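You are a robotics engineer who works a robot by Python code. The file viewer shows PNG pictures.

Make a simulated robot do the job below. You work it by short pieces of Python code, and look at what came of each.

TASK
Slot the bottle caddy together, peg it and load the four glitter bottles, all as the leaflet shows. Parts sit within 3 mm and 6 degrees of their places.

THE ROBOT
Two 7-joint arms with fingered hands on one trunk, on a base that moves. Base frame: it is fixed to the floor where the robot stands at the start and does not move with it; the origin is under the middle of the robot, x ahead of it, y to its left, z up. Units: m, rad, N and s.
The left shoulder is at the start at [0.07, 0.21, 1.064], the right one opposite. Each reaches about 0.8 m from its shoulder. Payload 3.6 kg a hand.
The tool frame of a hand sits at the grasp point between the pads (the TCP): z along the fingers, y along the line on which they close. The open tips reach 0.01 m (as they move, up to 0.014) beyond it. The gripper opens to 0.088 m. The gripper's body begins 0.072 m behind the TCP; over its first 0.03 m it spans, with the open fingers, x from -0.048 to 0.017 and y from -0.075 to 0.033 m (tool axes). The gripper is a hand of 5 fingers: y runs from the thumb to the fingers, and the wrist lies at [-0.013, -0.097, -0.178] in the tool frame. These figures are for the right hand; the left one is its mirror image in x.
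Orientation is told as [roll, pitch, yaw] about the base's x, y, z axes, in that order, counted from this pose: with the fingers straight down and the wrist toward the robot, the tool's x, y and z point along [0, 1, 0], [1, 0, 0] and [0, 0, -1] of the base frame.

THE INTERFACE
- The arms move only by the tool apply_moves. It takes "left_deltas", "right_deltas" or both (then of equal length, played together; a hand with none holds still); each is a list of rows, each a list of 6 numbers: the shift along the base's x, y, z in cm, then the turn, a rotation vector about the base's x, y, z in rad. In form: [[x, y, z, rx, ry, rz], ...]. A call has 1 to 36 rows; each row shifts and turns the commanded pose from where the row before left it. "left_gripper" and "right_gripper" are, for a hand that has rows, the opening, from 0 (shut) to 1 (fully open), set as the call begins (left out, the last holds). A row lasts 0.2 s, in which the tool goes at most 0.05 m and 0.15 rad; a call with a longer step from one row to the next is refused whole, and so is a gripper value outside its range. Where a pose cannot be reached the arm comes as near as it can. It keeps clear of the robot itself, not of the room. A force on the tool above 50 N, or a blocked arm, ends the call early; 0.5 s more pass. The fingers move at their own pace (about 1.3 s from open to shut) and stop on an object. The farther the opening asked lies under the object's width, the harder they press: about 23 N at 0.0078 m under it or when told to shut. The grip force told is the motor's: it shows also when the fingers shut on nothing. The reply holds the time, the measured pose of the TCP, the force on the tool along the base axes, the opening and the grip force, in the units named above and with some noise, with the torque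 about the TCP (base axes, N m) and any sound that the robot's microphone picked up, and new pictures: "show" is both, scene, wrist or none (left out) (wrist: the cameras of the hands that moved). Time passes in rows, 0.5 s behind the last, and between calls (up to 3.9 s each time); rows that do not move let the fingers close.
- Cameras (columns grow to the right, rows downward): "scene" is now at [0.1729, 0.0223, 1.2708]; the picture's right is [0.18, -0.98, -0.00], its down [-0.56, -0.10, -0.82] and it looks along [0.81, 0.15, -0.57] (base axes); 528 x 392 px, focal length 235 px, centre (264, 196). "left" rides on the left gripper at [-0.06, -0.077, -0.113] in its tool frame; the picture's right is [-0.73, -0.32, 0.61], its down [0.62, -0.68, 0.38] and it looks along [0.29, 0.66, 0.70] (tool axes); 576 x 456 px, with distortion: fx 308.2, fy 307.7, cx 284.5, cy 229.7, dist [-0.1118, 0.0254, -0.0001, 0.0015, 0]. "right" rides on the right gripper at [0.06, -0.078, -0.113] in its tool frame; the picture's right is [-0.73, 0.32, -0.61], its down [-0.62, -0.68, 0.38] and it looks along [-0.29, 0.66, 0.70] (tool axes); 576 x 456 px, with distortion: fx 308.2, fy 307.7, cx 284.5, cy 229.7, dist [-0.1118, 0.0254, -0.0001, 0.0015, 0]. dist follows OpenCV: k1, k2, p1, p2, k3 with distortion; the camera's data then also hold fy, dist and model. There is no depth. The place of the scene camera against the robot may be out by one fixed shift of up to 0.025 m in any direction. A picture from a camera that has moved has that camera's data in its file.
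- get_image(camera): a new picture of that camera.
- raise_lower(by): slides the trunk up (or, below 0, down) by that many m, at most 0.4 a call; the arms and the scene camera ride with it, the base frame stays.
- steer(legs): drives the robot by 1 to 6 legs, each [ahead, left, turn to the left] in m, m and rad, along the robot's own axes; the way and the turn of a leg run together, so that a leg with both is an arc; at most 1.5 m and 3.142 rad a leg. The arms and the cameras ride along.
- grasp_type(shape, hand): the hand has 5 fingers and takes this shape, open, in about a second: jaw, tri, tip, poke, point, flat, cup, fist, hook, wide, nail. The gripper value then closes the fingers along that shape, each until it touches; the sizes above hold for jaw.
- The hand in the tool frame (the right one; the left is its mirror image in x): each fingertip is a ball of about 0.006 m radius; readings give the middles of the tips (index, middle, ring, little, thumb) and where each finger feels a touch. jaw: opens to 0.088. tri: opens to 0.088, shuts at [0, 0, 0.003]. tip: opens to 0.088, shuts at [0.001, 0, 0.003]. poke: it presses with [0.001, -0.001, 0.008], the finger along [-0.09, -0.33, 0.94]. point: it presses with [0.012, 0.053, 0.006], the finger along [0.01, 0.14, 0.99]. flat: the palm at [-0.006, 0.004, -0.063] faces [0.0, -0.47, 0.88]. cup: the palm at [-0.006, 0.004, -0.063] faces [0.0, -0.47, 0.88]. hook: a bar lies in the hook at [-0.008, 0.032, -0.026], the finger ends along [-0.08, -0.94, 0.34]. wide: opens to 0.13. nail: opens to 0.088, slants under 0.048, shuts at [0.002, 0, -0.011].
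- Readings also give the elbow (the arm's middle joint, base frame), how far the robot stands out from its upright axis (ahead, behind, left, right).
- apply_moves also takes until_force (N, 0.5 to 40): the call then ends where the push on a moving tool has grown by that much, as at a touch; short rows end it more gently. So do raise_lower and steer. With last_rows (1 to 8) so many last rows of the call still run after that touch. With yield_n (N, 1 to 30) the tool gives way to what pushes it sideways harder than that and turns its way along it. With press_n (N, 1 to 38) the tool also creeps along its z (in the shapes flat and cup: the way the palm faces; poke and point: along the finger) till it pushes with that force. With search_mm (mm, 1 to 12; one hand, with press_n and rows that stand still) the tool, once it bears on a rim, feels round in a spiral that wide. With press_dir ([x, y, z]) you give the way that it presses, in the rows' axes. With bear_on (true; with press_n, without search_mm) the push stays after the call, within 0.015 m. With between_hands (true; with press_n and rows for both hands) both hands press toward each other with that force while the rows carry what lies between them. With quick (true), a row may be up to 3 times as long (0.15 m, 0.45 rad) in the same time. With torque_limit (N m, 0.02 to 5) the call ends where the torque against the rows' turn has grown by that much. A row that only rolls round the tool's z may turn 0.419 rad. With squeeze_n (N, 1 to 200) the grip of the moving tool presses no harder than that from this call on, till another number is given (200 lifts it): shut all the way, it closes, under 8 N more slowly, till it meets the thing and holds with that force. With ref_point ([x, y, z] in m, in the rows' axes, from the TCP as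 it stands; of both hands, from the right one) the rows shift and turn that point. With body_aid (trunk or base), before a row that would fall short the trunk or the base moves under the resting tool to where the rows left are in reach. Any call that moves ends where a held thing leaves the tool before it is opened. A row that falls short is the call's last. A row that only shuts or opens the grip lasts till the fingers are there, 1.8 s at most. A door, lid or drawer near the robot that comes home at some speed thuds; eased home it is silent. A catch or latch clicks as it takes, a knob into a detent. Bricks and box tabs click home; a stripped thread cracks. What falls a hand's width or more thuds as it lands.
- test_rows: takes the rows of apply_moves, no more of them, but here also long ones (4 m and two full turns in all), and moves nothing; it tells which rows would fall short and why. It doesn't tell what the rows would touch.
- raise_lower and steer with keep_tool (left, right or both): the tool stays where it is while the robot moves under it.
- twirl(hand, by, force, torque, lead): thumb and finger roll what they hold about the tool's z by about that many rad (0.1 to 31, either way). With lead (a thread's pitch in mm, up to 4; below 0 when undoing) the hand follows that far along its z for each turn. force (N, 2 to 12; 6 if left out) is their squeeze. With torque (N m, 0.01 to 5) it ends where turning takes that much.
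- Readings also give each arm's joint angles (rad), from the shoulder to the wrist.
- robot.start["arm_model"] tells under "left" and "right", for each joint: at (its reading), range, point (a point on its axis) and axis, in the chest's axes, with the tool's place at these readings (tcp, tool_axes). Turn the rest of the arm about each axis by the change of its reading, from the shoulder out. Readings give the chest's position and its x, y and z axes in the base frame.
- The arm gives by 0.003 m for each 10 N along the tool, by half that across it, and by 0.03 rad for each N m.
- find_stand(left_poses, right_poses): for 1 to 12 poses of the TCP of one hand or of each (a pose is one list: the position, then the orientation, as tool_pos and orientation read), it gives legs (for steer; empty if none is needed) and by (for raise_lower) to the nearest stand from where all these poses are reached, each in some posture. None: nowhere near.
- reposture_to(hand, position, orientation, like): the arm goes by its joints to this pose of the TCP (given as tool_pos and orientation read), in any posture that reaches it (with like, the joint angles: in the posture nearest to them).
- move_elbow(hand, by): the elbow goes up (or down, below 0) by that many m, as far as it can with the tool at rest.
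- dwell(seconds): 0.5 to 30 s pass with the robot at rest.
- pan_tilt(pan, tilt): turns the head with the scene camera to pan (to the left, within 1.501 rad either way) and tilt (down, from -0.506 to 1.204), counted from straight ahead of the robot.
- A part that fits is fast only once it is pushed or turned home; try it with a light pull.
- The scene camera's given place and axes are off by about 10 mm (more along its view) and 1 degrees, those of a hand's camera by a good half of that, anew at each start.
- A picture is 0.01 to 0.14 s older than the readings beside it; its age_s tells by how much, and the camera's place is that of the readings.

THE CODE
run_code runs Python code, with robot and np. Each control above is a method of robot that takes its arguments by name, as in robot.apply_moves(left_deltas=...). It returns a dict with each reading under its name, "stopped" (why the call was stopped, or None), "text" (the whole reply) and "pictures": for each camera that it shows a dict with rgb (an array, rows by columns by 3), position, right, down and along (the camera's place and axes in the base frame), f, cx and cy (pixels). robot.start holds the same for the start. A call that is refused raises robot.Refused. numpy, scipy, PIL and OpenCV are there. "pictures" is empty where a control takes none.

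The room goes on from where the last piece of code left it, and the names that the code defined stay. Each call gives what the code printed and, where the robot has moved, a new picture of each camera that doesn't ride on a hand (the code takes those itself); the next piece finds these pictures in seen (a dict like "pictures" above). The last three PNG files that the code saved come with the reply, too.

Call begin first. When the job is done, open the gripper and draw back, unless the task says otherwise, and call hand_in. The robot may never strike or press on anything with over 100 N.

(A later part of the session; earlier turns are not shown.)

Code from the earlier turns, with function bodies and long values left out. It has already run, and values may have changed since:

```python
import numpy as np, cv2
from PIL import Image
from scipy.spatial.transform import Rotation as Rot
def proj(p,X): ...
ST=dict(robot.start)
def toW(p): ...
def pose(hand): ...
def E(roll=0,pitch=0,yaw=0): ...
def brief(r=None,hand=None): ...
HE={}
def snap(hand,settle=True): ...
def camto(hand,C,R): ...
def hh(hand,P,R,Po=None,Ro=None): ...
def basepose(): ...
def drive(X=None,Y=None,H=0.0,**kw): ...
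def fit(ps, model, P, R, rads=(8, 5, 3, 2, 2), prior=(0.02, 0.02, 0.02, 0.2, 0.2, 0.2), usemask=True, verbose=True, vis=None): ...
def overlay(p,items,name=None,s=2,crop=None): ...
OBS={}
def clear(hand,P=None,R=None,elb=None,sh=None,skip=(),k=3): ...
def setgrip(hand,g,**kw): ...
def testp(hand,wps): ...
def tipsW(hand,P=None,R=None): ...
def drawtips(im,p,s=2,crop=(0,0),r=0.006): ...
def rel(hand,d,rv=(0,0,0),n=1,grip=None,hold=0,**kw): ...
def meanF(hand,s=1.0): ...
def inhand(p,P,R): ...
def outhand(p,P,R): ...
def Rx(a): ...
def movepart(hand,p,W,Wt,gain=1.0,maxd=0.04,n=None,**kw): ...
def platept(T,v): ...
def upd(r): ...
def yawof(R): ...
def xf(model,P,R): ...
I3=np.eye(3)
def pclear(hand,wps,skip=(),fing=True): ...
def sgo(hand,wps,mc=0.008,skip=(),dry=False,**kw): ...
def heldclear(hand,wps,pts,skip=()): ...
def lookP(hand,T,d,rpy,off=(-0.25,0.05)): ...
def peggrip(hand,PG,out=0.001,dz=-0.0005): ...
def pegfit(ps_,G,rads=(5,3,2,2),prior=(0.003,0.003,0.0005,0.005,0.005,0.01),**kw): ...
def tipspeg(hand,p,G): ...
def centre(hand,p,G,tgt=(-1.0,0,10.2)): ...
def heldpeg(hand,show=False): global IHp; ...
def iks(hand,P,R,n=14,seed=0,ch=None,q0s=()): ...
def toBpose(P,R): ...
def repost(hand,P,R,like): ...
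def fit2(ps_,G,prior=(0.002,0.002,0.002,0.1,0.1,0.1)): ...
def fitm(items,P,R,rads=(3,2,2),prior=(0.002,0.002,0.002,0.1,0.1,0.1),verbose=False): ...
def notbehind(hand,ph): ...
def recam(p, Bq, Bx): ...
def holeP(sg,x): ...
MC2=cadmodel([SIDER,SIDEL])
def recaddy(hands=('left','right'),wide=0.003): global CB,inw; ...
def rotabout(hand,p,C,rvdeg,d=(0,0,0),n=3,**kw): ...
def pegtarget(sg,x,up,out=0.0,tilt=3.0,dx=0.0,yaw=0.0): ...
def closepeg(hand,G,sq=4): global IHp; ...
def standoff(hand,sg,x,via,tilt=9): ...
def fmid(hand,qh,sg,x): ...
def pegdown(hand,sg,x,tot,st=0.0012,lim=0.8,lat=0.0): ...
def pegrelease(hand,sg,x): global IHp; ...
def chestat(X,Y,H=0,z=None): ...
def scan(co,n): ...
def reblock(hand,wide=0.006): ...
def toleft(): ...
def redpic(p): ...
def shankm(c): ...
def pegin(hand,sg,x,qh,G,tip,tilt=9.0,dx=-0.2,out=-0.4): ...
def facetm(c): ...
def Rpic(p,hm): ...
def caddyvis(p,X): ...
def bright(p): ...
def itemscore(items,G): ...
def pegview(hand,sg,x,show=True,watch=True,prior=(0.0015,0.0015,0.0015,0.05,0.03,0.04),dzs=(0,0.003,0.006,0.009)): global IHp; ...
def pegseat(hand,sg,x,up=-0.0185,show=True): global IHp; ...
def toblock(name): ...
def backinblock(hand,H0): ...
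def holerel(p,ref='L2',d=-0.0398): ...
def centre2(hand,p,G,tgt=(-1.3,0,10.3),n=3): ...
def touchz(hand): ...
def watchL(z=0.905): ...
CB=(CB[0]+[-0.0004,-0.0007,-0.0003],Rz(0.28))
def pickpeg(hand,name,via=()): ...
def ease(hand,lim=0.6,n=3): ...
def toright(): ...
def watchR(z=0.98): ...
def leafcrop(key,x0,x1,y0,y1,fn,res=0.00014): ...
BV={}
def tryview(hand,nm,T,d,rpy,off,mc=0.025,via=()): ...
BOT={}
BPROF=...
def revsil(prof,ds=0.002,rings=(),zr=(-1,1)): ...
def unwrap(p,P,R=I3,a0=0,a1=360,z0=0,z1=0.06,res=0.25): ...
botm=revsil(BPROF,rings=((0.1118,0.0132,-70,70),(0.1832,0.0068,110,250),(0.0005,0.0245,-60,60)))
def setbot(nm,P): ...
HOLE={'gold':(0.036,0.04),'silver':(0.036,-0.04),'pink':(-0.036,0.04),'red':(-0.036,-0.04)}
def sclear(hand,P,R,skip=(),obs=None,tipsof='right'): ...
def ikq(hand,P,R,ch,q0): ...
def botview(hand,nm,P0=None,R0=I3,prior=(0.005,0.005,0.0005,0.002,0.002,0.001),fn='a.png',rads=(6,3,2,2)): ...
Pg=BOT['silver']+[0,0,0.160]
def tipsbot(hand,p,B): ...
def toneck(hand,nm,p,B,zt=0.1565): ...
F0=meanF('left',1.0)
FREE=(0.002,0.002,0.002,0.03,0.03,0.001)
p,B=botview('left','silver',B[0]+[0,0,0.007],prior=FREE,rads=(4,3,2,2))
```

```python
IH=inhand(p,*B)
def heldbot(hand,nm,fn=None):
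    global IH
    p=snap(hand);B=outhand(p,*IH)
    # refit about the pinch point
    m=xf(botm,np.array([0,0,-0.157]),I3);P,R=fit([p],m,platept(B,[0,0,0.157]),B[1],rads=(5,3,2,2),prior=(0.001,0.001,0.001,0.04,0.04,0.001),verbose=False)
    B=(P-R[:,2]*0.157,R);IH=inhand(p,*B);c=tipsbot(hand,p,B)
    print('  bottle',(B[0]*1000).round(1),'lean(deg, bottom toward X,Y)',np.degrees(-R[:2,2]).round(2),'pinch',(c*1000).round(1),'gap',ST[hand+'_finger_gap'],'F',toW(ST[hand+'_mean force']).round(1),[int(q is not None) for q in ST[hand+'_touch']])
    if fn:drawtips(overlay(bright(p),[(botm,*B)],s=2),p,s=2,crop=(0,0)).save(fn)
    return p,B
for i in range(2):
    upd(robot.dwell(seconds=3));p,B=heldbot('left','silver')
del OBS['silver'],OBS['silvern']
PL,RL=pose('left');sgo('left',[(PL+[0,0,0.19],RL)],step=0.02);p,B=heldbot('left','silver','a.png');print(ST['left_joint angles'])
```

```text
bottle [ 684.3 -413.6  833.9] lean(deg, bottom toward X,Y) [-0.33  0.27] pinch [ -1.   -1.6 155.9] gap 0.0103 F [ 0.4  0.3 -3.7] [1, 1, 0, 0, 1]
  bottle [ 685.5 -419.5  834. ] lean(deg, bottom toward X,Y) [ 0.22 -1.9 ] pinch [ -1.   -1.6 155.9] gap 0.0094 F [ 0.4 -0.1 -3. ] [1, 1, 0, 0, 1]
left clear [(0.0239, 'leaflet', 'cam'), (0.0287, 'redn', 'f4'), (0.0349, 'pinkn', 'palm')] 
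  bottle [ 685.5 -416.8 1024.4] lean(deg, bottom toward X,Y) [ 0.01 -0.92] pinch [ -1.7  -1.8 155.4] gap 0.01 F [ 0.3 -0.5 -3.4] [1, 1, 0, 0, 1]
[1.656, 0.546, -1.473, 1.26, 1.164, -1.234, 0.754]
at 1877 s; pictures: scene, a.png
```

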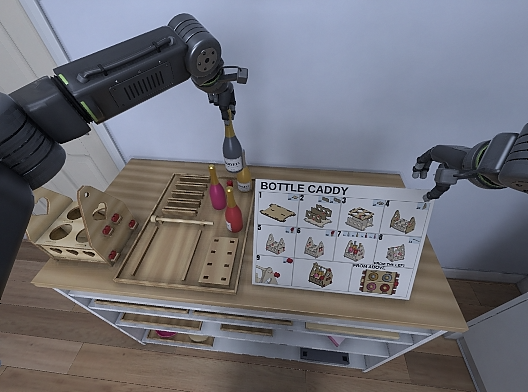

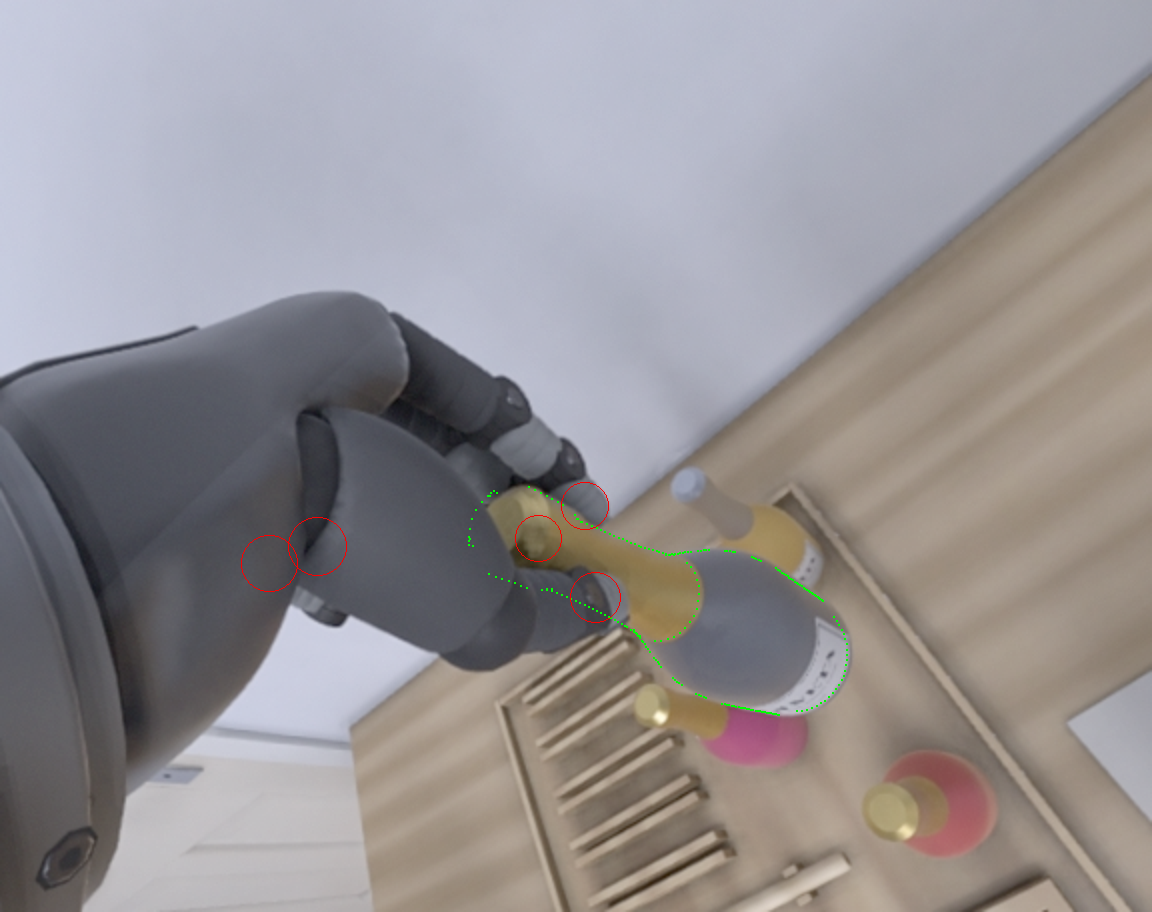

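```python
BP=np.array([[0.0266*np.cos(a)*s,0.0266*np.sin(a)*s,z] for a in np.radians(range(0,360,30)) for z,s in((0,1),(0.03,1),(0.06,1),(0.09,0.77),(0.12,0.45))])
w=[(np.array([0.60,-0.33,1.183]),E(0,0,0)),(np.array([0.535,-0.33,1.11]),E(0,0,0))]
print(heldclear('left',w,BP));sgo('left',w,step=0.02);p,B=heldbot('left','silver')
drive(-0.155,None);print(pose('left')[0])
```

```text
[(0.0156, 'redn'), (0.0336, 'pinkn'), (0.067, 'red')]
left clear [(0.1248, 'redn', 'f0'), (0.1511, 'leaflet', 'f4'), (0.1691, 'pinkn', 'f1')] 
  off by 0.004017054126530765
  bottle [ 531.4 -329.6  953.8] lean(deg, bottom toward X,Y) [-1.12 -0.13] pinch [ -0.9  -1.5 155.3] gap 0.0096 F [ 0.3 -0.1 -3.5] [1, 1, 0, 0, 1]
base [-0.152  -0.5841  0.0028] None
[ 0.3822 -0.3287  1.1122]
at 1884 s; pictures: scene
```

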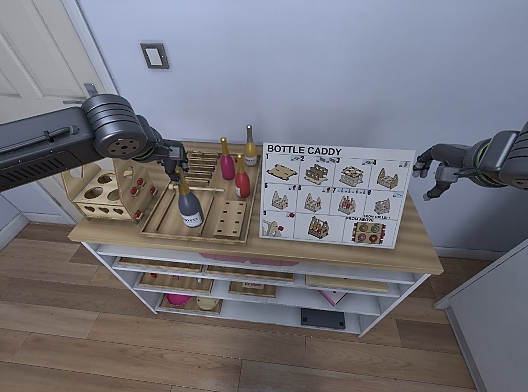

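```python
PL,RL=pose('left');sgo('left',[(PL+[-0.004,-0.10,0],RL)],step=0.02)
drive(-0.155,-0.18);p,B=heldbot('left','silver');brief();print(ST['left_joint angles'],ST['right_joint angles'])
ps_=recaddy(hands=('left',),wide=0.005);overlay(bright(ps_[0]),[(MC2,*CB),(botm,*B)],'a.png',2)
```

```text
left clear [(0.1776, 'leaflet', 'f0'), (0.223, 'leafstand', 'f0'), (0.2305, 'redn', 'f0')] 
base [-0.1524 -0.1754  0.0128] None
  bottle [366.5 -18.9 952.9] lean(deg, bottom toward X,Y) [-1.05  0.06] pinch [ -1.   -1.4 156.5] gap 0.0102 F [-0.3  0.1 -3.6] [1, 1, 0, 0, 1]
left p [ 0.3708 -0.0194  1.1113] rpy [-0.1  0.2  0.4] F [ 0.2  0.5 -2.8] T [0.01 0.03 0.  ] gap 0.0102 gf 16.1
right p [ 0.3543 -0.4171  1.161 ] rpy [ -0.1 -10.    0.5] F [-0.6  0.4 -0.7] T [-0.02 -0.02  0.04] gap 0.0387 gf 0.0
[1.744, 0.846, -1.752, 2.044, 1.026, -1.257, 1.309] [2.14, 1.197, -2.084, 2.241, 0.972, -1.079, 1.229]
track2 [516.5  14.9 842.1] rpy [ 0.04 -0.01  0.23] [[590.0, 1111.0]]
at 1889 s; pictures: scene, a.png
```

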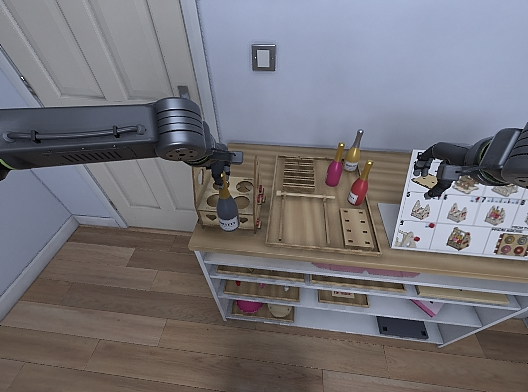

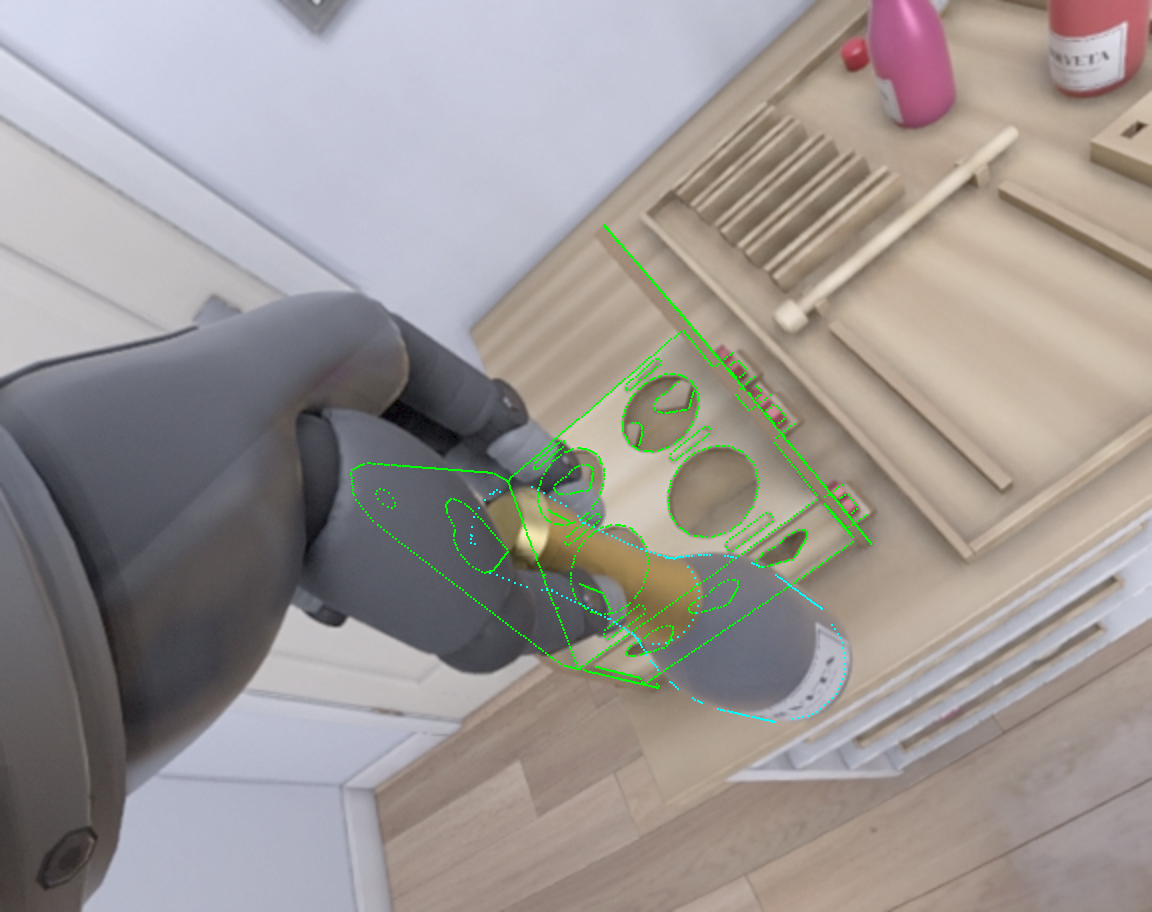

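```python
def holeW(nm,up): return platept(CB,[*HOLE[nm],0.076+up])
def overhole(hand,nm,p,B,yaw,up=0.012):
    R=E(0,0,yaw);PL,RL=pose(hand);H=holeW(nm,up);off=np.array([0,0,0.1585])
    w=[(np.array([PL[0],H[1],H[2]+0.012])+off,R),(H+[0,0,0.012]+off,R)]
    print(heldclear(hand,w,BP));sgo(hand,w,step=0.015,mc=0.008)
    return heldbot(hand,nm)
p,B=overhole('left','silver',p,B,0.3)
Pw,Rw_=lookP('right',holeW('silver',0.01),0.33,(0,-20,20),(-0.25,-0.1));print(Pw,Pw+Rw_@HE['right'][0],hh('right',Pw,Rw_))
print(sgo('right',[(Pw+[0,-0.1,0.06],Rw_),(Pw,Rw_)],mc=0.02,dry=True))
```

```text
[(0.0183, 'cs-1_2'), (0.0184, 'cs-1_1'), (0.0185, 'cs-1_0')]
left clear [(0.0388, 'cs-1_3', 'f0'), (0.0677, 'cs-1_2', 'f0'), (0.1031, 'cs1_3', 'palm')] 
  bottle [547.7 -24.8 941.5] lean(deg, bottom toward X,Y) [-1.43 -0.25] pinch [ -1.   -1.3 156.8] gap 0.01 F [-0.1  0.3 -3.5] [1, 1, 0, 0, 1]
[ 0.4003 -0.1245  1.0288] [ 0.2838 -0.1078  1.1006] 0.0874218797599104
right clear [(0.0472, 'cs-1_2', 'f0'), (0.052, 'cs-1_1', 'f0'), (0.0634, 'cs-1_3', 'f0')] 
True
at 1894 s; pictures: scene
```

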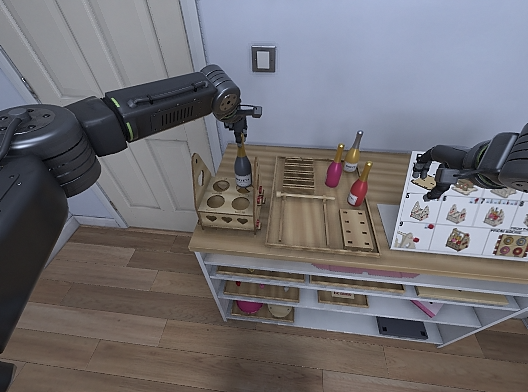

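```python
Rw_=E(0,-28,8);Pw=camto('right',(0.255,-0.04,1.05),Rw_);PL,RL=pose('left');print(Pw,hh('right',Pw,Rw_),hh('right',Pw,Rw_,PL-[0,0,0.1],RL))
sgo('right',[(Pw+[0,-0.12,0.06],Rw_),(Pw,Rw_)],mc=0.02)
def botview2(hand,nm,watch=True,show=True):
    global IH
    o='left' if hand=='right' else 'right';pr_=(0.003,0.003,0.002,0.002,0.002,0.01)
    ph=snap(hand);B0=outhand(ph,*IH)
    def notbot(p,X):   # caddy points not hidden by the bottle
        C=p['position'];ts=np.linspace(0.02,0.95,40)[:,None,None];L=((X+(C-X)*ts)-B0[0])@B0[1]
        return ~((np.hypot(L[...,0],L[...,1])<np.interp(L[...,2],BPROF[:,0],BPROF[:,1],-1,-1)+0.003).any(0))
    Bh=fit([ph],MC2,*CB,rads=(5,3,2,2),prior=pr_,verbose=False,vis=notbot);qs=[recam(ph,Bh,CB)];B0=outhand(qs[0],*IH)
    if watch:
        pw=snap(o,settle=False);Bw=fit([pw],MC2,*CB,rads=(5,3,2,2),prior=pr_,verbose=False,vis=notbot);qs.append(recam(pw,Bw,CB))
        print('  caddy seen',((Bh[0]-CB[0])*1000).round(1),((Bw[0]-CB[0])*1000).round(1),round(yawof(Bh[1]),2),round(yawof(Bw[1]),2))
    m=xf(botm,np.array([0,0,-0.157]),I3);zt=holeW(nm,0)[2];vis=lambda p,X:X[:,2]>zt+0.001
    out=[]
    for ql in ([qs[0]],qs) if watch else (qs,):
        P,R=fit(ql,m,platept(B0,[0,0,0.157]),B0[1],rads=(6,3,2,2),prior=(0.0015,0.0015,0.0015,0.04,0.04,0.001),verbose=False,vis=vis)
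        B=(P-R[:,2]*0.157,R);e=(B[0]-holeW(nm,0))*1000;en=(P-holeW(nm,0))*1000
        print('  %d cam: bottom-hole'%len(ql),e.round(1),'neck-hole',en[:2].round(1),'F',toW(ST[hand+'_mean force']).round(1))
    IH=inhand(qs[0],*B)
    if show:
        I_=Image.new('RGB',(1300,650))
        for i,q_ in enumerate(qs):
            u=proj(q_,platept(B,[0,0,0.06]) if i else platept(B,[0,0,0.05]));w=110
            I_.paste(overlay(bright(q_),[(botm,*B),(MC2,*CB)],None,325/w,crop=(u[0]-w,u[1]-w,u[0]+w,u[1]+w)),(650*i,0))
        I_.save('a.png')
    return qs,B,e
qs,B,e=botview2('left','silver')
```

```text
[ 0.3744 -0.0793  0.9933] 0.1162336817059538 0.06084850805770338
right clear [(0.0426, 'cs-1_1', 'f1'), (0.0568, 'cs-1_0', 'f1'), (0.0593, 'cs-1_2', 'f1')] 
  caddy seen [-0.2  0.6  0.7] [ 0.6  1.4 -0.2] 0.18 0.32
  1 cam: bottom-hole [-5.3  0.1 22.6] neck-hole [0.5 2.2] F [-0.2 -0.1 -3.9]
  2 cam: bottom-hole [-5.6 -0.2 24. ] neck-hole [-1.1  1.1] F [-0.2 -0.1 -3.9]
at 1899 s; pictures: scene, a.png
```

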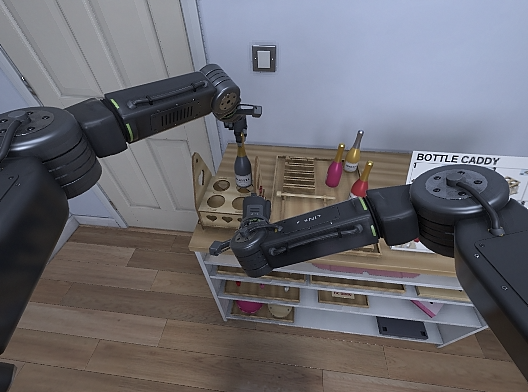

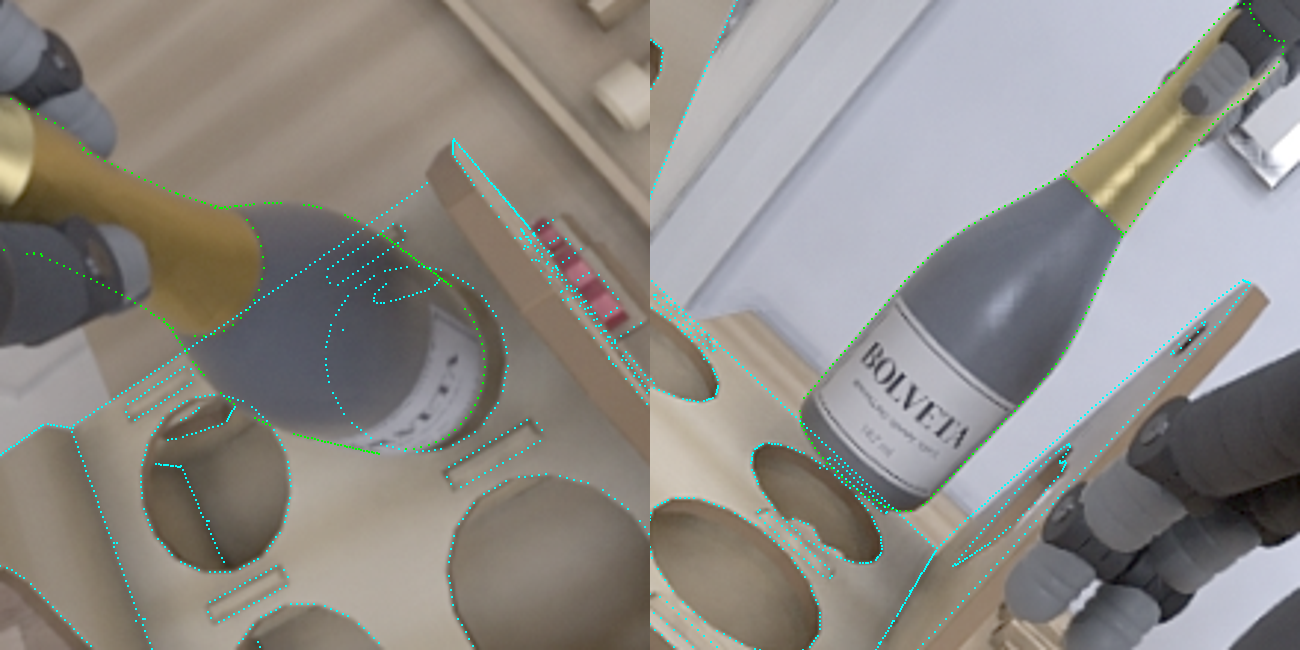

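```python
def alignbot(hand,nm,qs,B,up,rot=True):
    z=B[1][:,2];rv=np.cross(z,[0,0,1.]) if rot else np.zeros(3);Rt=Rot.from_rotvec(rv).as_matrix()@B[1]
    return movepart(hand,qs[0],B,(holeW(nm,up),Rt),n=5,until_force=2.5)
alignbot('left','silver',qs,B,0.005);qs,B,e=botview2('left','silver')
```

```text
caddy seen [0.6 0.9 0.6] [ 0.6  1.5 -0.2] 0.4 0.31
  1 cam: bottom-hole [-0.   0.8  4.6] neck-hole [-0.8 -0.7] F [-0.1  0.1 -3.2]
  2 cam: bottom-hole [-1.1 -0.6  5.2] neck-hole [-1.2 -0.8] F [-0.1  0.1 -3.2]
at 1902 s; pictures: scene, a.png
```

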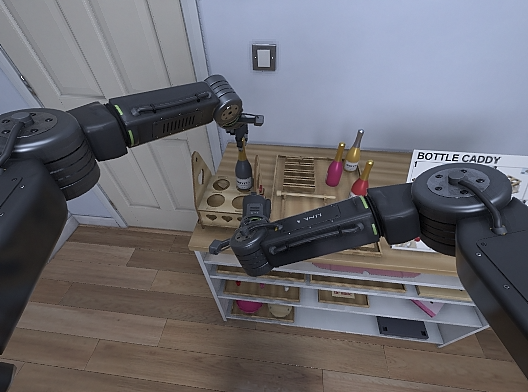

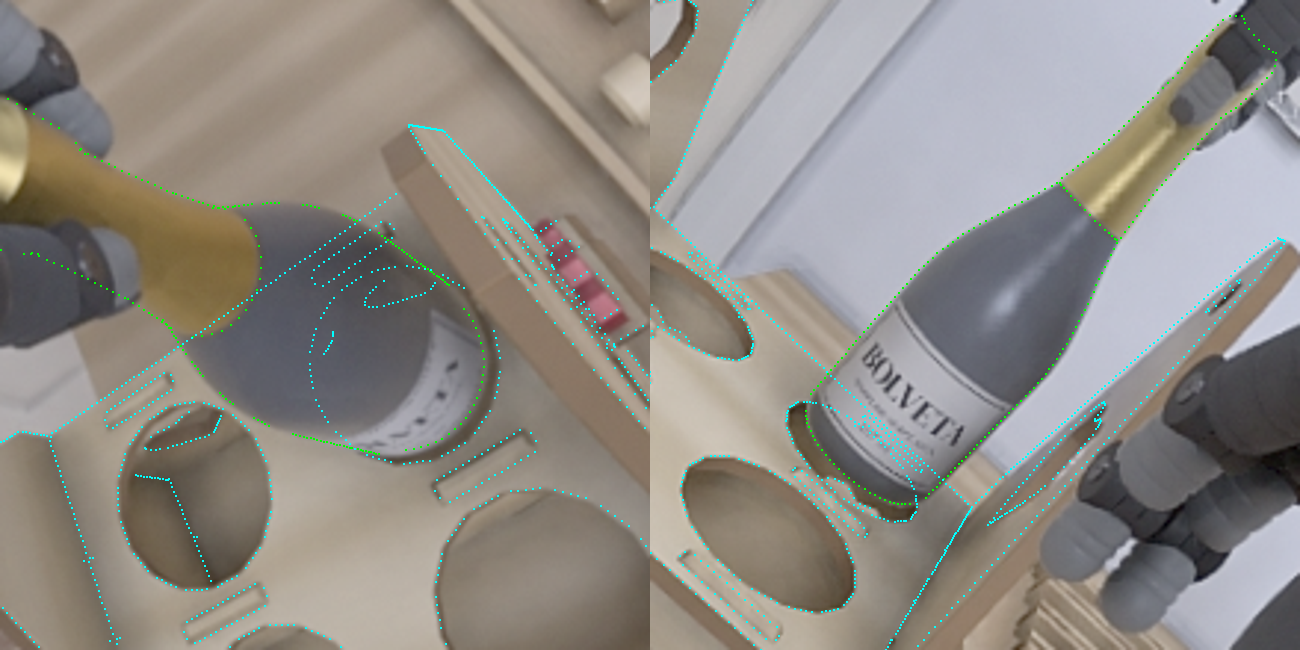

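```python
def labelyaw(q,B,fn='b.png'):
    Rr=Rot.from_rotvec(np.cross([0,0,1.],B[1][:,2])).as_matrix();im=unwrap(q,B[0],Rr,a0=90,a1=270,z0=0.003,z1=0.058,res=0.15);Image.fromarray(im).save(fn)
labelyaw(qs[1],B)
r=rel('left',np.array([0.0008,0.0003,0]),n=2);r=rel('left',np.array([0,0,-0.025]),n=10,until_force=2.2)
qs,B,e=botview2('left','silver')
```

```text
caddy seen [0.1 0.5 0.9] [ 0.6  1.5 -0.2] 0.33 0.32
  1 cam: bottom-hole [ -1.1  -2.  -18.2] neck-hole [0.2 0.1] F [ 0.3  0.5 -3.4]
  2 cam: bottom-hole [  0.7   0.1 -18.7] neck-hole [-0.6 -0.7] F [ 0.3  0.5 -3.4]
at 1905 s; pictures: scene, b.png, a.png
```

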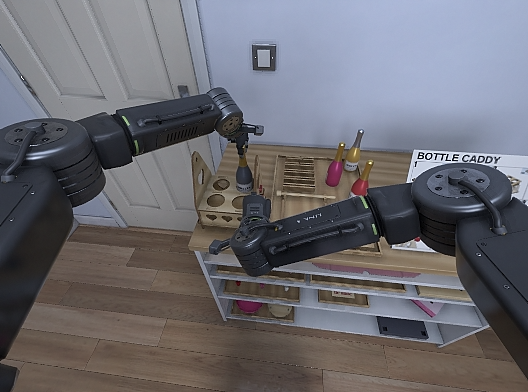

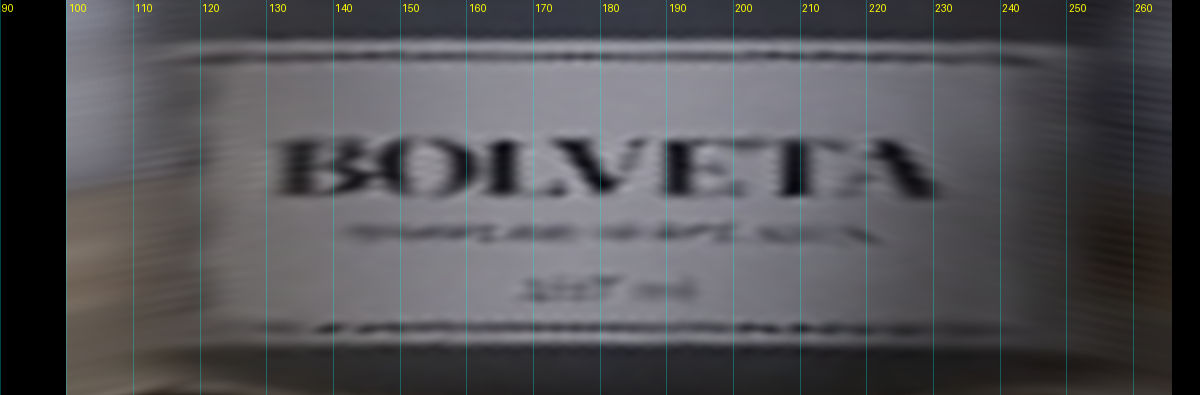

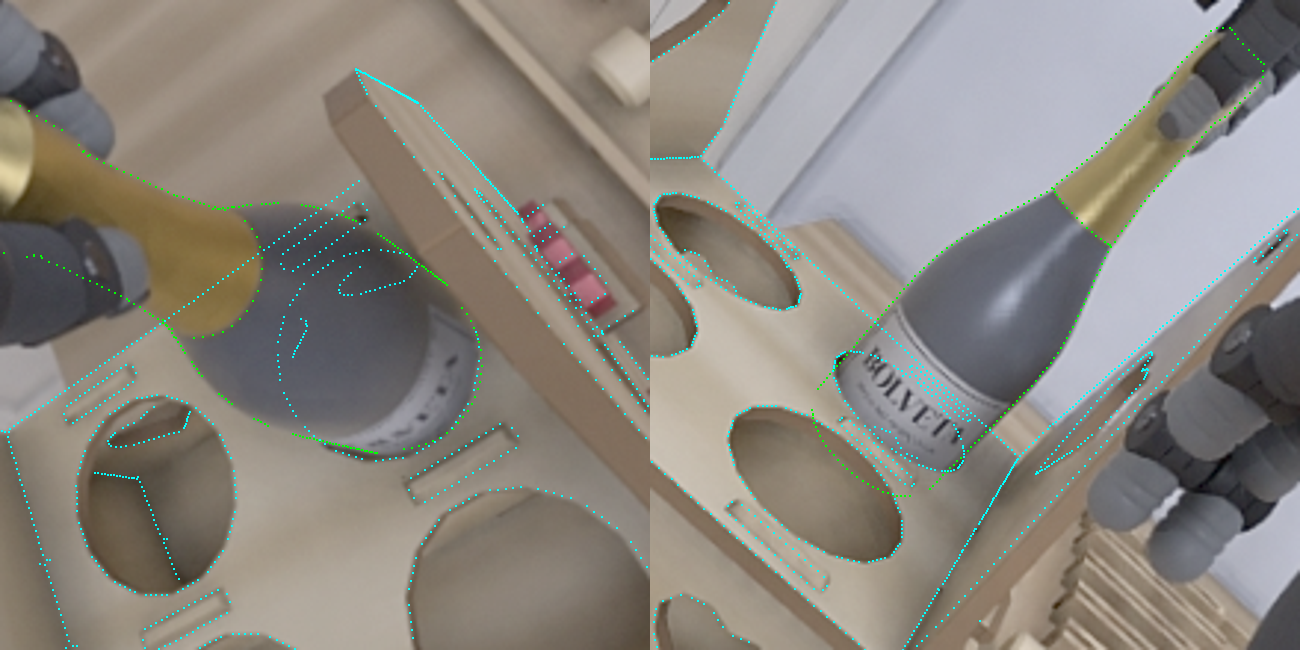

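```python
def botdown(hand,nm,e):
    PL,RL=pose(hand);dz=-0.076-e[2]/1000
    c=pclear(hand,[(PL+[0,0,dz-0.002],RL)]);print(c,hh(hand,PL+[0,0,dz],RL))
    assert c[0][0]>0.005
    r=rel(hand,np.array([0,0,dz+0.004]),n=14,until_force=2.5)
    if r['stopped']:return
    print(meanF(hand,0.6).round(1))
    for i in range(9):
        rel(hand,np.array([0,0,-0.001]),n=1,hold=1);F=meanF(hand,0.5);print('   ',i+1,F.round(1))
        if F[2]>-0.8:break
botdown('left','silver',e);qs,B,e=botview2('left','silver')
```

```text
[(0.0206, 'cs-1_3', 'cam'), (0.0248, 'cs-1_2', 'f0'), (0.0309, 'cs-1_1', 'f0')] 0.054651981468868224
[-0.2  0.5 -3.2]
    1 [-0.2 -0.2 -3.4]
    2 [ 0.3 -0.2 -2.8]
    3 [ 0.3 -0.2 -0.8]
    4 [0.9 0.5 1.2]
  caddy seen [-0.4  1.7 -0.1] [ 0.6  1.5 -0.3] 0.38 0.33
  1 cam: bottom-hole [  4.7   1.1 -73.3] neck-hole [-1.3 -0.3] F [1.1 0.3 2.2]
  2 cam: bottom-hole [  4.4   0.3 -73.1] neck-hole [-1.8 -0.7] F [1.1 0.3 2.2]
at 1914 s; pictures: scene, a.png
```

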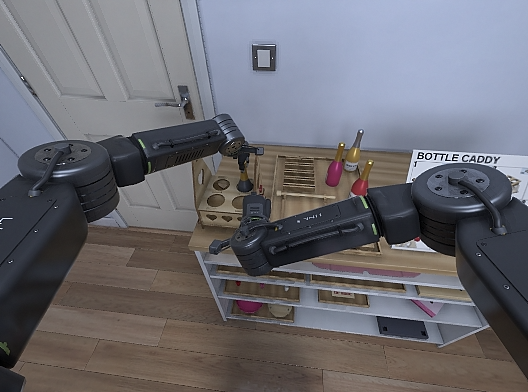

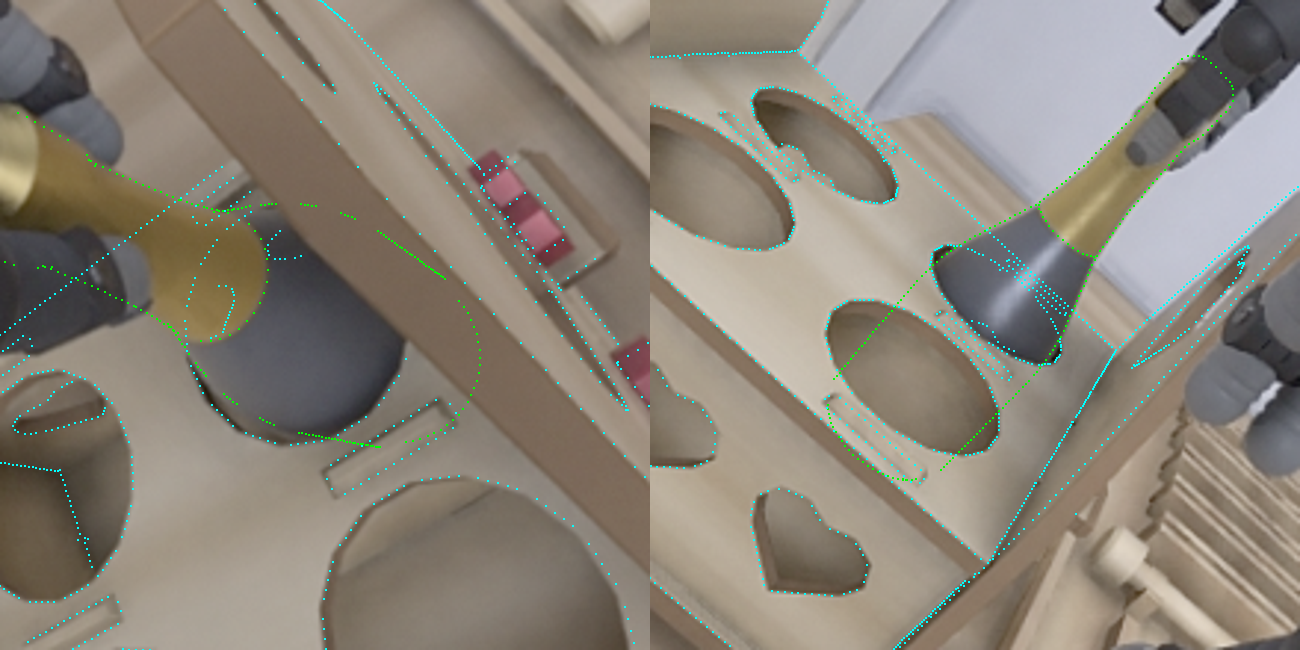

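```python
rel('left',np.array([0.0005,0,0.0004]),n=1,hold=1);print(meanF('left',0.6).round(1))
setgrip('left',0.42);upd(robot.dwell(seconds=1.0));print(meanF('left',0.6).round(1),ST['left_touch'])
def botstand(nm,hands=('left','right'),show=True):
    P0=platept(CB,[*HOLE[nm],0.0]);pr_=(0.003,0.003,0.002,0.002,0.002,0.01);qs=[]
    def notbot(p,X):
        C=p['position'];ts=np.linspace(0.02,0.95,40)[:,None,None];ok=np.ones(len(X),bool)
        for n_ in INC|{nm}:
            L=((X+(C-X)*ts)-platept(CB,[*HOLE[n_],0.0]));ok&=~((np.hypot(L[...,0],L[...,1])<np.interp(L[...,2],BPROF[:,0],BPROF[:,1],-1,-1)+0.003).any(0))
        return ok
    for i,h_ in enumerate(hands):
        p=snap(h_,settle=i==0);Bh=fit([p],MC2,*CB,rads=(5,3,2,2),prior=pr_,verbose=False,vis=notbot);qs.append(recam(p,Bh,CB));print('  caddy',h_,((Bh[0]-CB[0])*1000).round(1),round(yawof(Bh[1]),2))
    vis=lambda p,X:X[:,2]>P0[2]+0.08
    P,R=fit(qs,botm,P0,I3,rads=(6,3,2,2),prior=(0.004,0.004,0.002,0.001,0.001,0.001),vis=vis);print('  off',((P-P0)*1000).round(1))
    if show:
        I_=Image.new('RGB',(1300,650))
        for i,q_ in enumerate(qs):
            u=proj(q_,P+[0,0,0.125]);w=100
            I_.paste(overlay(bright(q_),[(botm,P,R),(MC2,*CB)],None,325/w,crop=(u[0]-w,u[1]-w,u[0]+w,u[1]+w)),(650*i,0))
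        I_.save('a.png')
    return qs,P-P0
INC=set();qs,off=botstand('silver')
```

```text
[ 0.1 -0.1  0.8]
Traceback (most recent call last):
  File "code304", line 2, in <module>
    setgrip('left',0.42);upd(robot.dwell(seconds=1.0));print(meanF('left',0.6).round(1),ST['left_touch'])
                                                                                        ~~^^^^^^^^^^^^^^
KeyError: 'left_touch'
at 1919 s; pictures: scene
```

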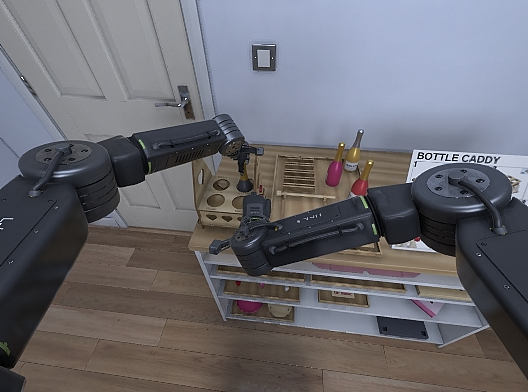

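```python
def botstand(nm,hands=('left','right'),show=True):
    P0=platept(CB,[*HOLE[nm],0.0]);pr_=(0.003,0.003,0.002,0.002,0.002,0.01);qs=[]
    def notbot(p,X):
        C=p['position'];ts=np.linspace(0.02,0.95,40)[:,None,None];ok=np.ones(len(X),bool)
        for n_ in INC|{nm}:
            L=((X+(C-X)*ts)-platept(CB,[*HOLE[n_],0.0]));ok&=~((np.hypot(L[...,0],L[...,1])<np.interp(L[...,2],BPROF[:,0],BPROF[:,1],-1,-1)+0.003).any(0))
        return ok
    for i,h_ in enumerate(hands):
        p=snap(h_,settle=i==0);Bh=fit([p],MC2,*CB,rads=(5,3,2,2),prior=pr_,verbose=False,vis=notbot);qs.append(recam(p,Bh,CB));print('  caddy',h_,((Bh[0]-CB[0])*1000).round(1),round(yawof(Bh[1]),2))
    vis=lambda p,X:X[:,2]>P0[2]+0.08
    P,R=fit(qs,botm,P0,I3,rads=(6,3,2,2),prior=(0.004,0.004,0.002,0.001,0.001,0.001),vis=vis);print('  off',((P-P0)*1000).round(1))
    if show:
        I_=Image.new('RGB',(1300,650))
        for i,q_ in enumerate(qs):
            u=proj(q_,P+[0,0,0.125]);w=100
            I_.paste(overlay(bright(q_),[(botm,P,R),(MC2,*CB)],None,325/w,crop=(u[0]-w,u[1]-w,u[0]+w,u[1]+w)),(650*i,0))
        I_.save('a.png')
    return qs,P-P0
INC=set();qs,off=botstand('silver')
```

```text
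caddy left [ 0.1  0.1 -0.3] 0.42
  caddy right [ 0.6  1.5 -0.2] 0.32
fit [552.1 -24.9 842.7] rpy [ 0.  0. -0.] n 82 inl 62 med 0.33
  off [-0.5  0.   0.6]
at 1919 s; pictures: scene, a.png
```

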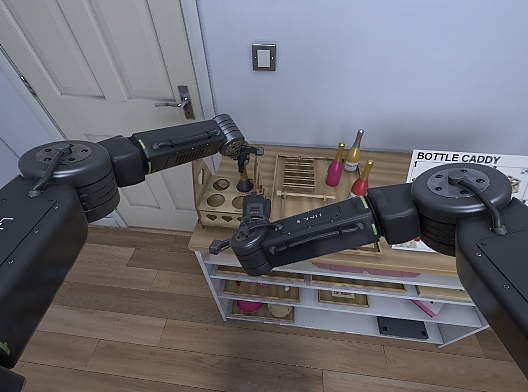

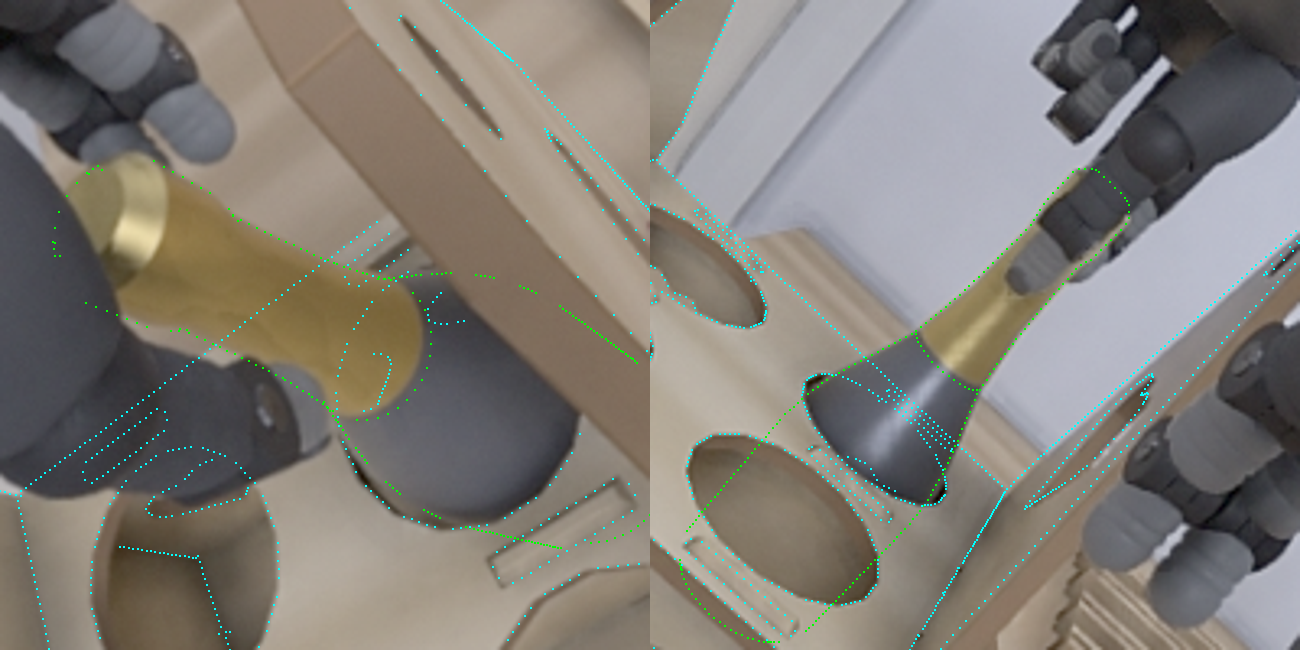

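```python
PL,RL=pose('left');r=rel('left',np.array([0,0,0.045]),n=8,until_force=3)
setbot('silver',platept(CB,[*HOLE['silver'],0.0]));INC.add('silver')
sgo('left',[(PL+[-0.01,0.02,0.10],E(0,0,0))])
qs,off=botstand('silver')
```

```text
left clear [(0.022, 'silvern', 'f4'), (0.0346, 'cs-1_3', 'f4'), (0.0394, 'cs-1_2', 'f0')] 
  caddy left [-0.   0.7  1.1] 0.34
  caddy right [ 0.6  1.4 -0.2] 0.31
fit [553.7 -24.7 842.8] rpy [ 0.   -0.01 -0.  ] n 154 inl 125 med 0.27
  off [1.  0.3 0.7]
at 1923 s; pictures: scene, a.png
```

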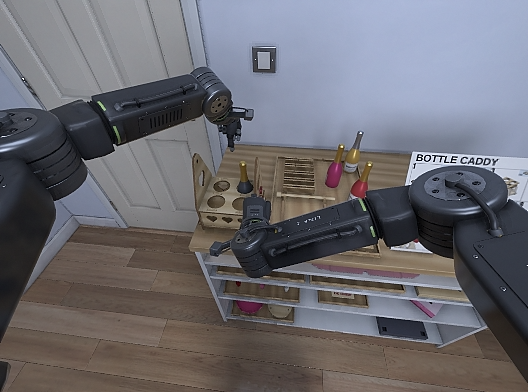

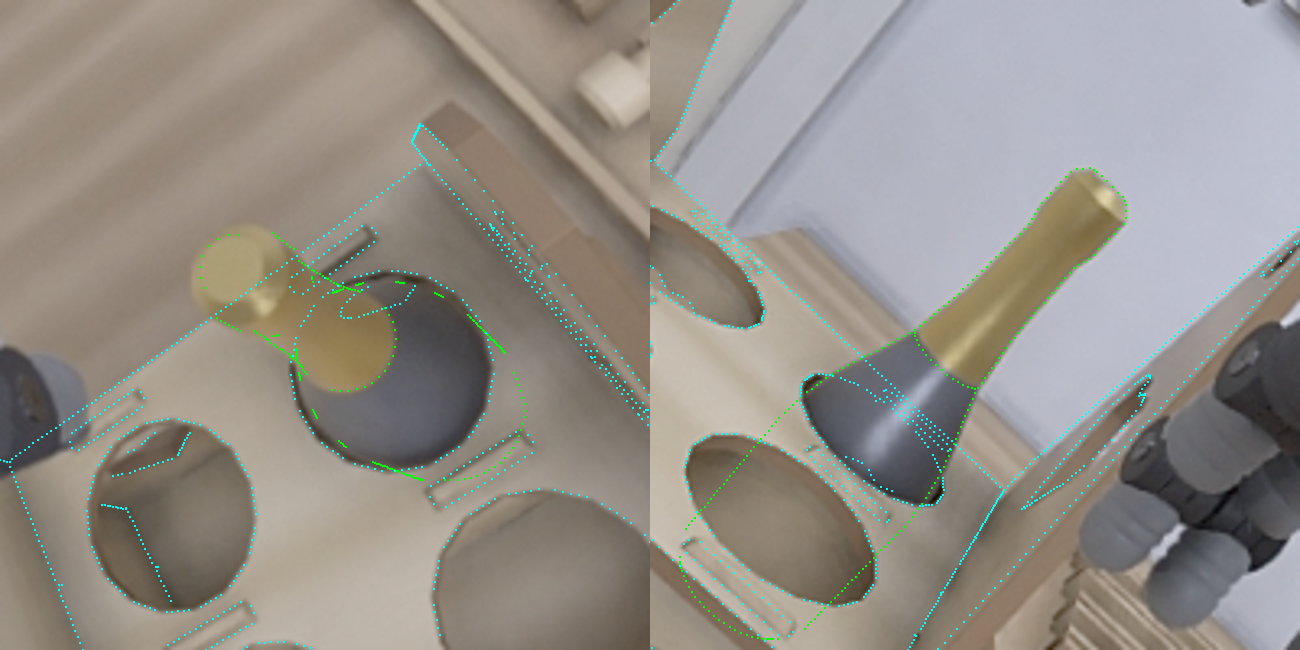

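```python
b=basepose()
sgo('left',[(np.array([0.50,0.03,1.16]),E(0,0,0)),(np.array([b[0]+0.55,b[1]+0.27,1.17]),E(0,-10,0))],mc=0.02)
PR,RR=pose('right')
sgo('right',[(PR+[-0.01,-0.10,0.07],RR),(np.array([b[0]+0.56,b[1]-0.22,1.12]),E(0,0,0))],mc=0.02)
print(ST['right_joint angles'],toW(ST['left_elbow']),toW(ST['right_elbow']))
drive(0.06,-0.22);print(clear('left'),clear('right'))
Pg=BOT['gold']+[0,0,0.160]
w=[(Pg+[-0.04,0,0.11],E(0,0,0)),(Pg+[0,0,0.05],E(0,0,0))];print(testp('right',w+[(Pg,E(0,0,0)),(Pg+[0,0,0.2],E(0,0,0))]))
```

```text
left clear [(0.0633, 'cs-1_3', 'f0'), (0.0706, 'silvern', 'f0'), (0.0863, 'cs-1_2', 'f0')] 
right clear [(0.0447, 'cs-1_1', 'f1'), (0.059, 'cs-1_2', 'f1'), (0.0629, 'cs-1_0', 'f0')] 
[2.047, 0.92, -2.155, 1.918, 1.155, -0.956, 1.178] [0.0541 0.3085 1.3126] [ 0.1098 -0.6107  1.3708]
base [ 0.0541 -0.2194  0.0008] None
[(0.13, 'cs1_3', 'palm'), (0.162, 'cs1_2', 'palm'), (0.168, 'cs-1_3', 'palm')] [(0.068, 'leaflet', 'palm'), (0.132, 'redn', 'palm'), (0.18, 'pinkn', 'palm')]
(9, 'every row is in reach')
at 1934 s; pictures: scene
```

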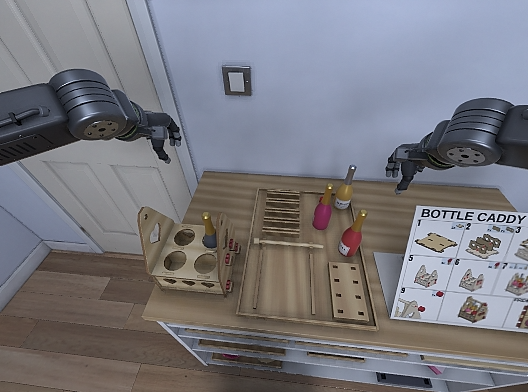

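```python
sgo('right',w,mc=0.01,grip=0.45);print(ST['right_joint angles'],clear('right'),toW(ST['right_elbow']))
p,B=botview('right','gold')
```

```text
right clear [(0.0199, 'goldn', 'f4'), (0.0565, 'leaflet', 'f4'), (0.0828, 'pinkn', 'f4')] 
[1.6, 0.321, -2.004, 0.74, 1.578, -0.723, 0.553] [(0.045, 'goldn', 'palm'), (0.103, 'pinkn', 'palm'), (0.116, 'leaflet', 'fore')] [ 0.4228 -0.5021  1.2788]
fit [ 801.4 -415.3  826.2] rpy [0.03 0.06 0.  ] n 189 inl 130 med 0.48
   tips in tool xy about the axis, height [[10.2, 23.3, 206.2], [-4.1, 23.5, 206.6], [2.4, -27.2, 205.9]] gap 0.0387
at 1937 s; pictures: scene, a.png
```

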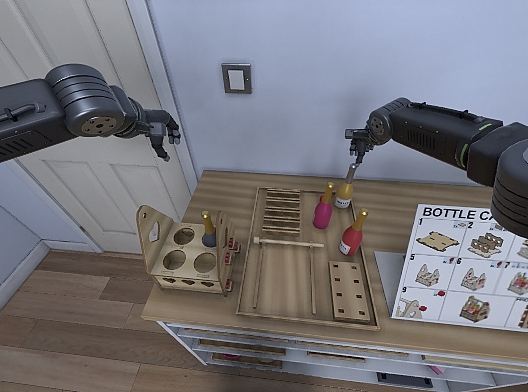

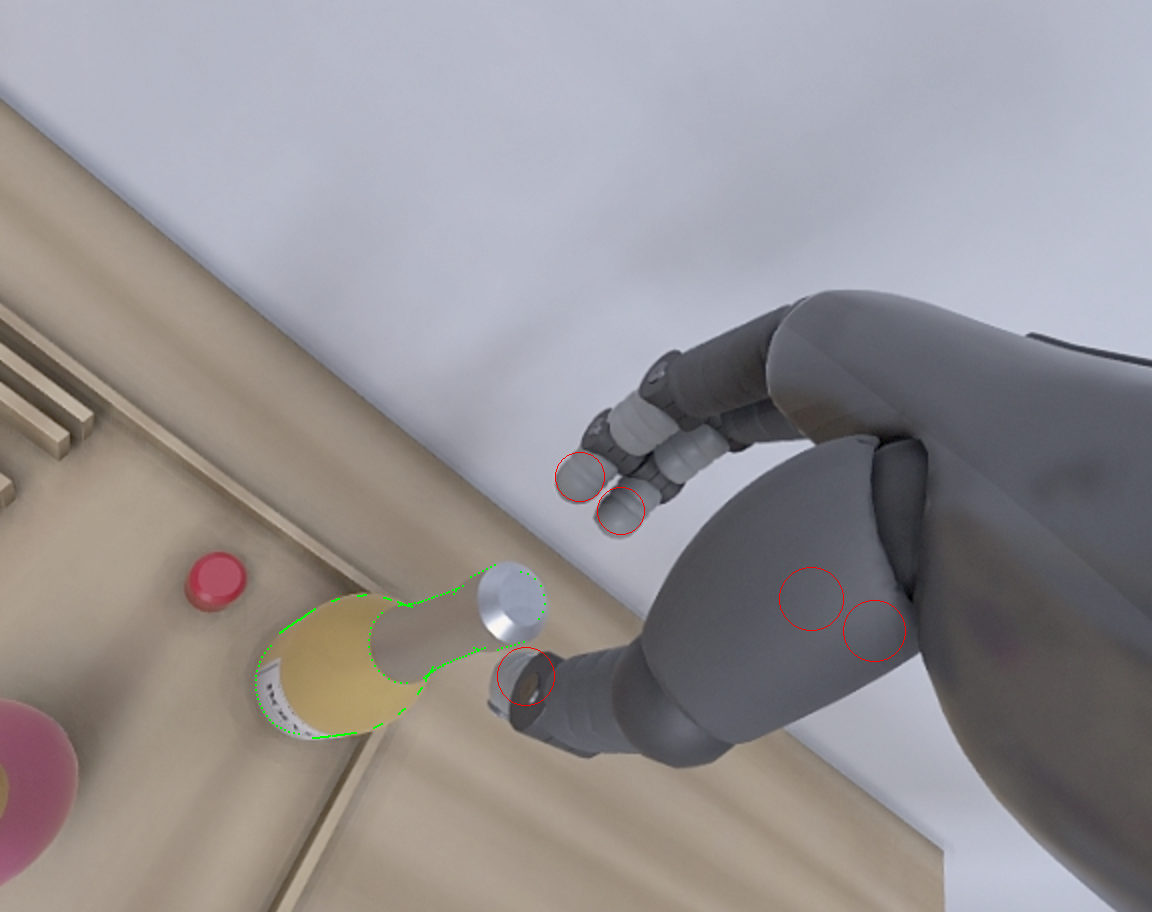

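```python
BV['cap1']=p
p,B=toneck('right','gold',p,B);print(clear('right',skip=('gold','goldn')));BV['cap2']=p
```

```text
fit [ 801.2 -415.4  826.9] rpy [ 0.    0.05 -0.  ] n 156 inl 116 med 0.56
   tips in tool xy about the axis, height [[6.3, 24.6, 155.3], [-8.0, 24.8, 155.7], [-1.5, -25.9, 155.0]] gap 0.0387
fit [ 800.9 -416.   827.5] rpy [0.01 0.05 0.  ] n 150 inl 88 med 0.5
   tips in tool xy about the axis, height [[6.6, 25.4, 155.5], [-7.7, 25.6, 155.9], [-1.2, -25.1, 155.2]] gap 0.0387
fit [ 800.1 -414.5  828.1] rpy [0.   0.06 0.  ] n 150 inl 101 med 0.46
   tips in tool xy about the axis, height [[7.2, 24.8, 157.1], [-7.1, 25.0, 157.5], [-0.6, -25.7, 156.8]] gap 0.0387
[(0.071, 'pinkn', 'cam'), (0.077, 'leaflet', 'fore'), (0.11, 'redn', 'body')]
at 1944 s; pictures: scene, a.png
```

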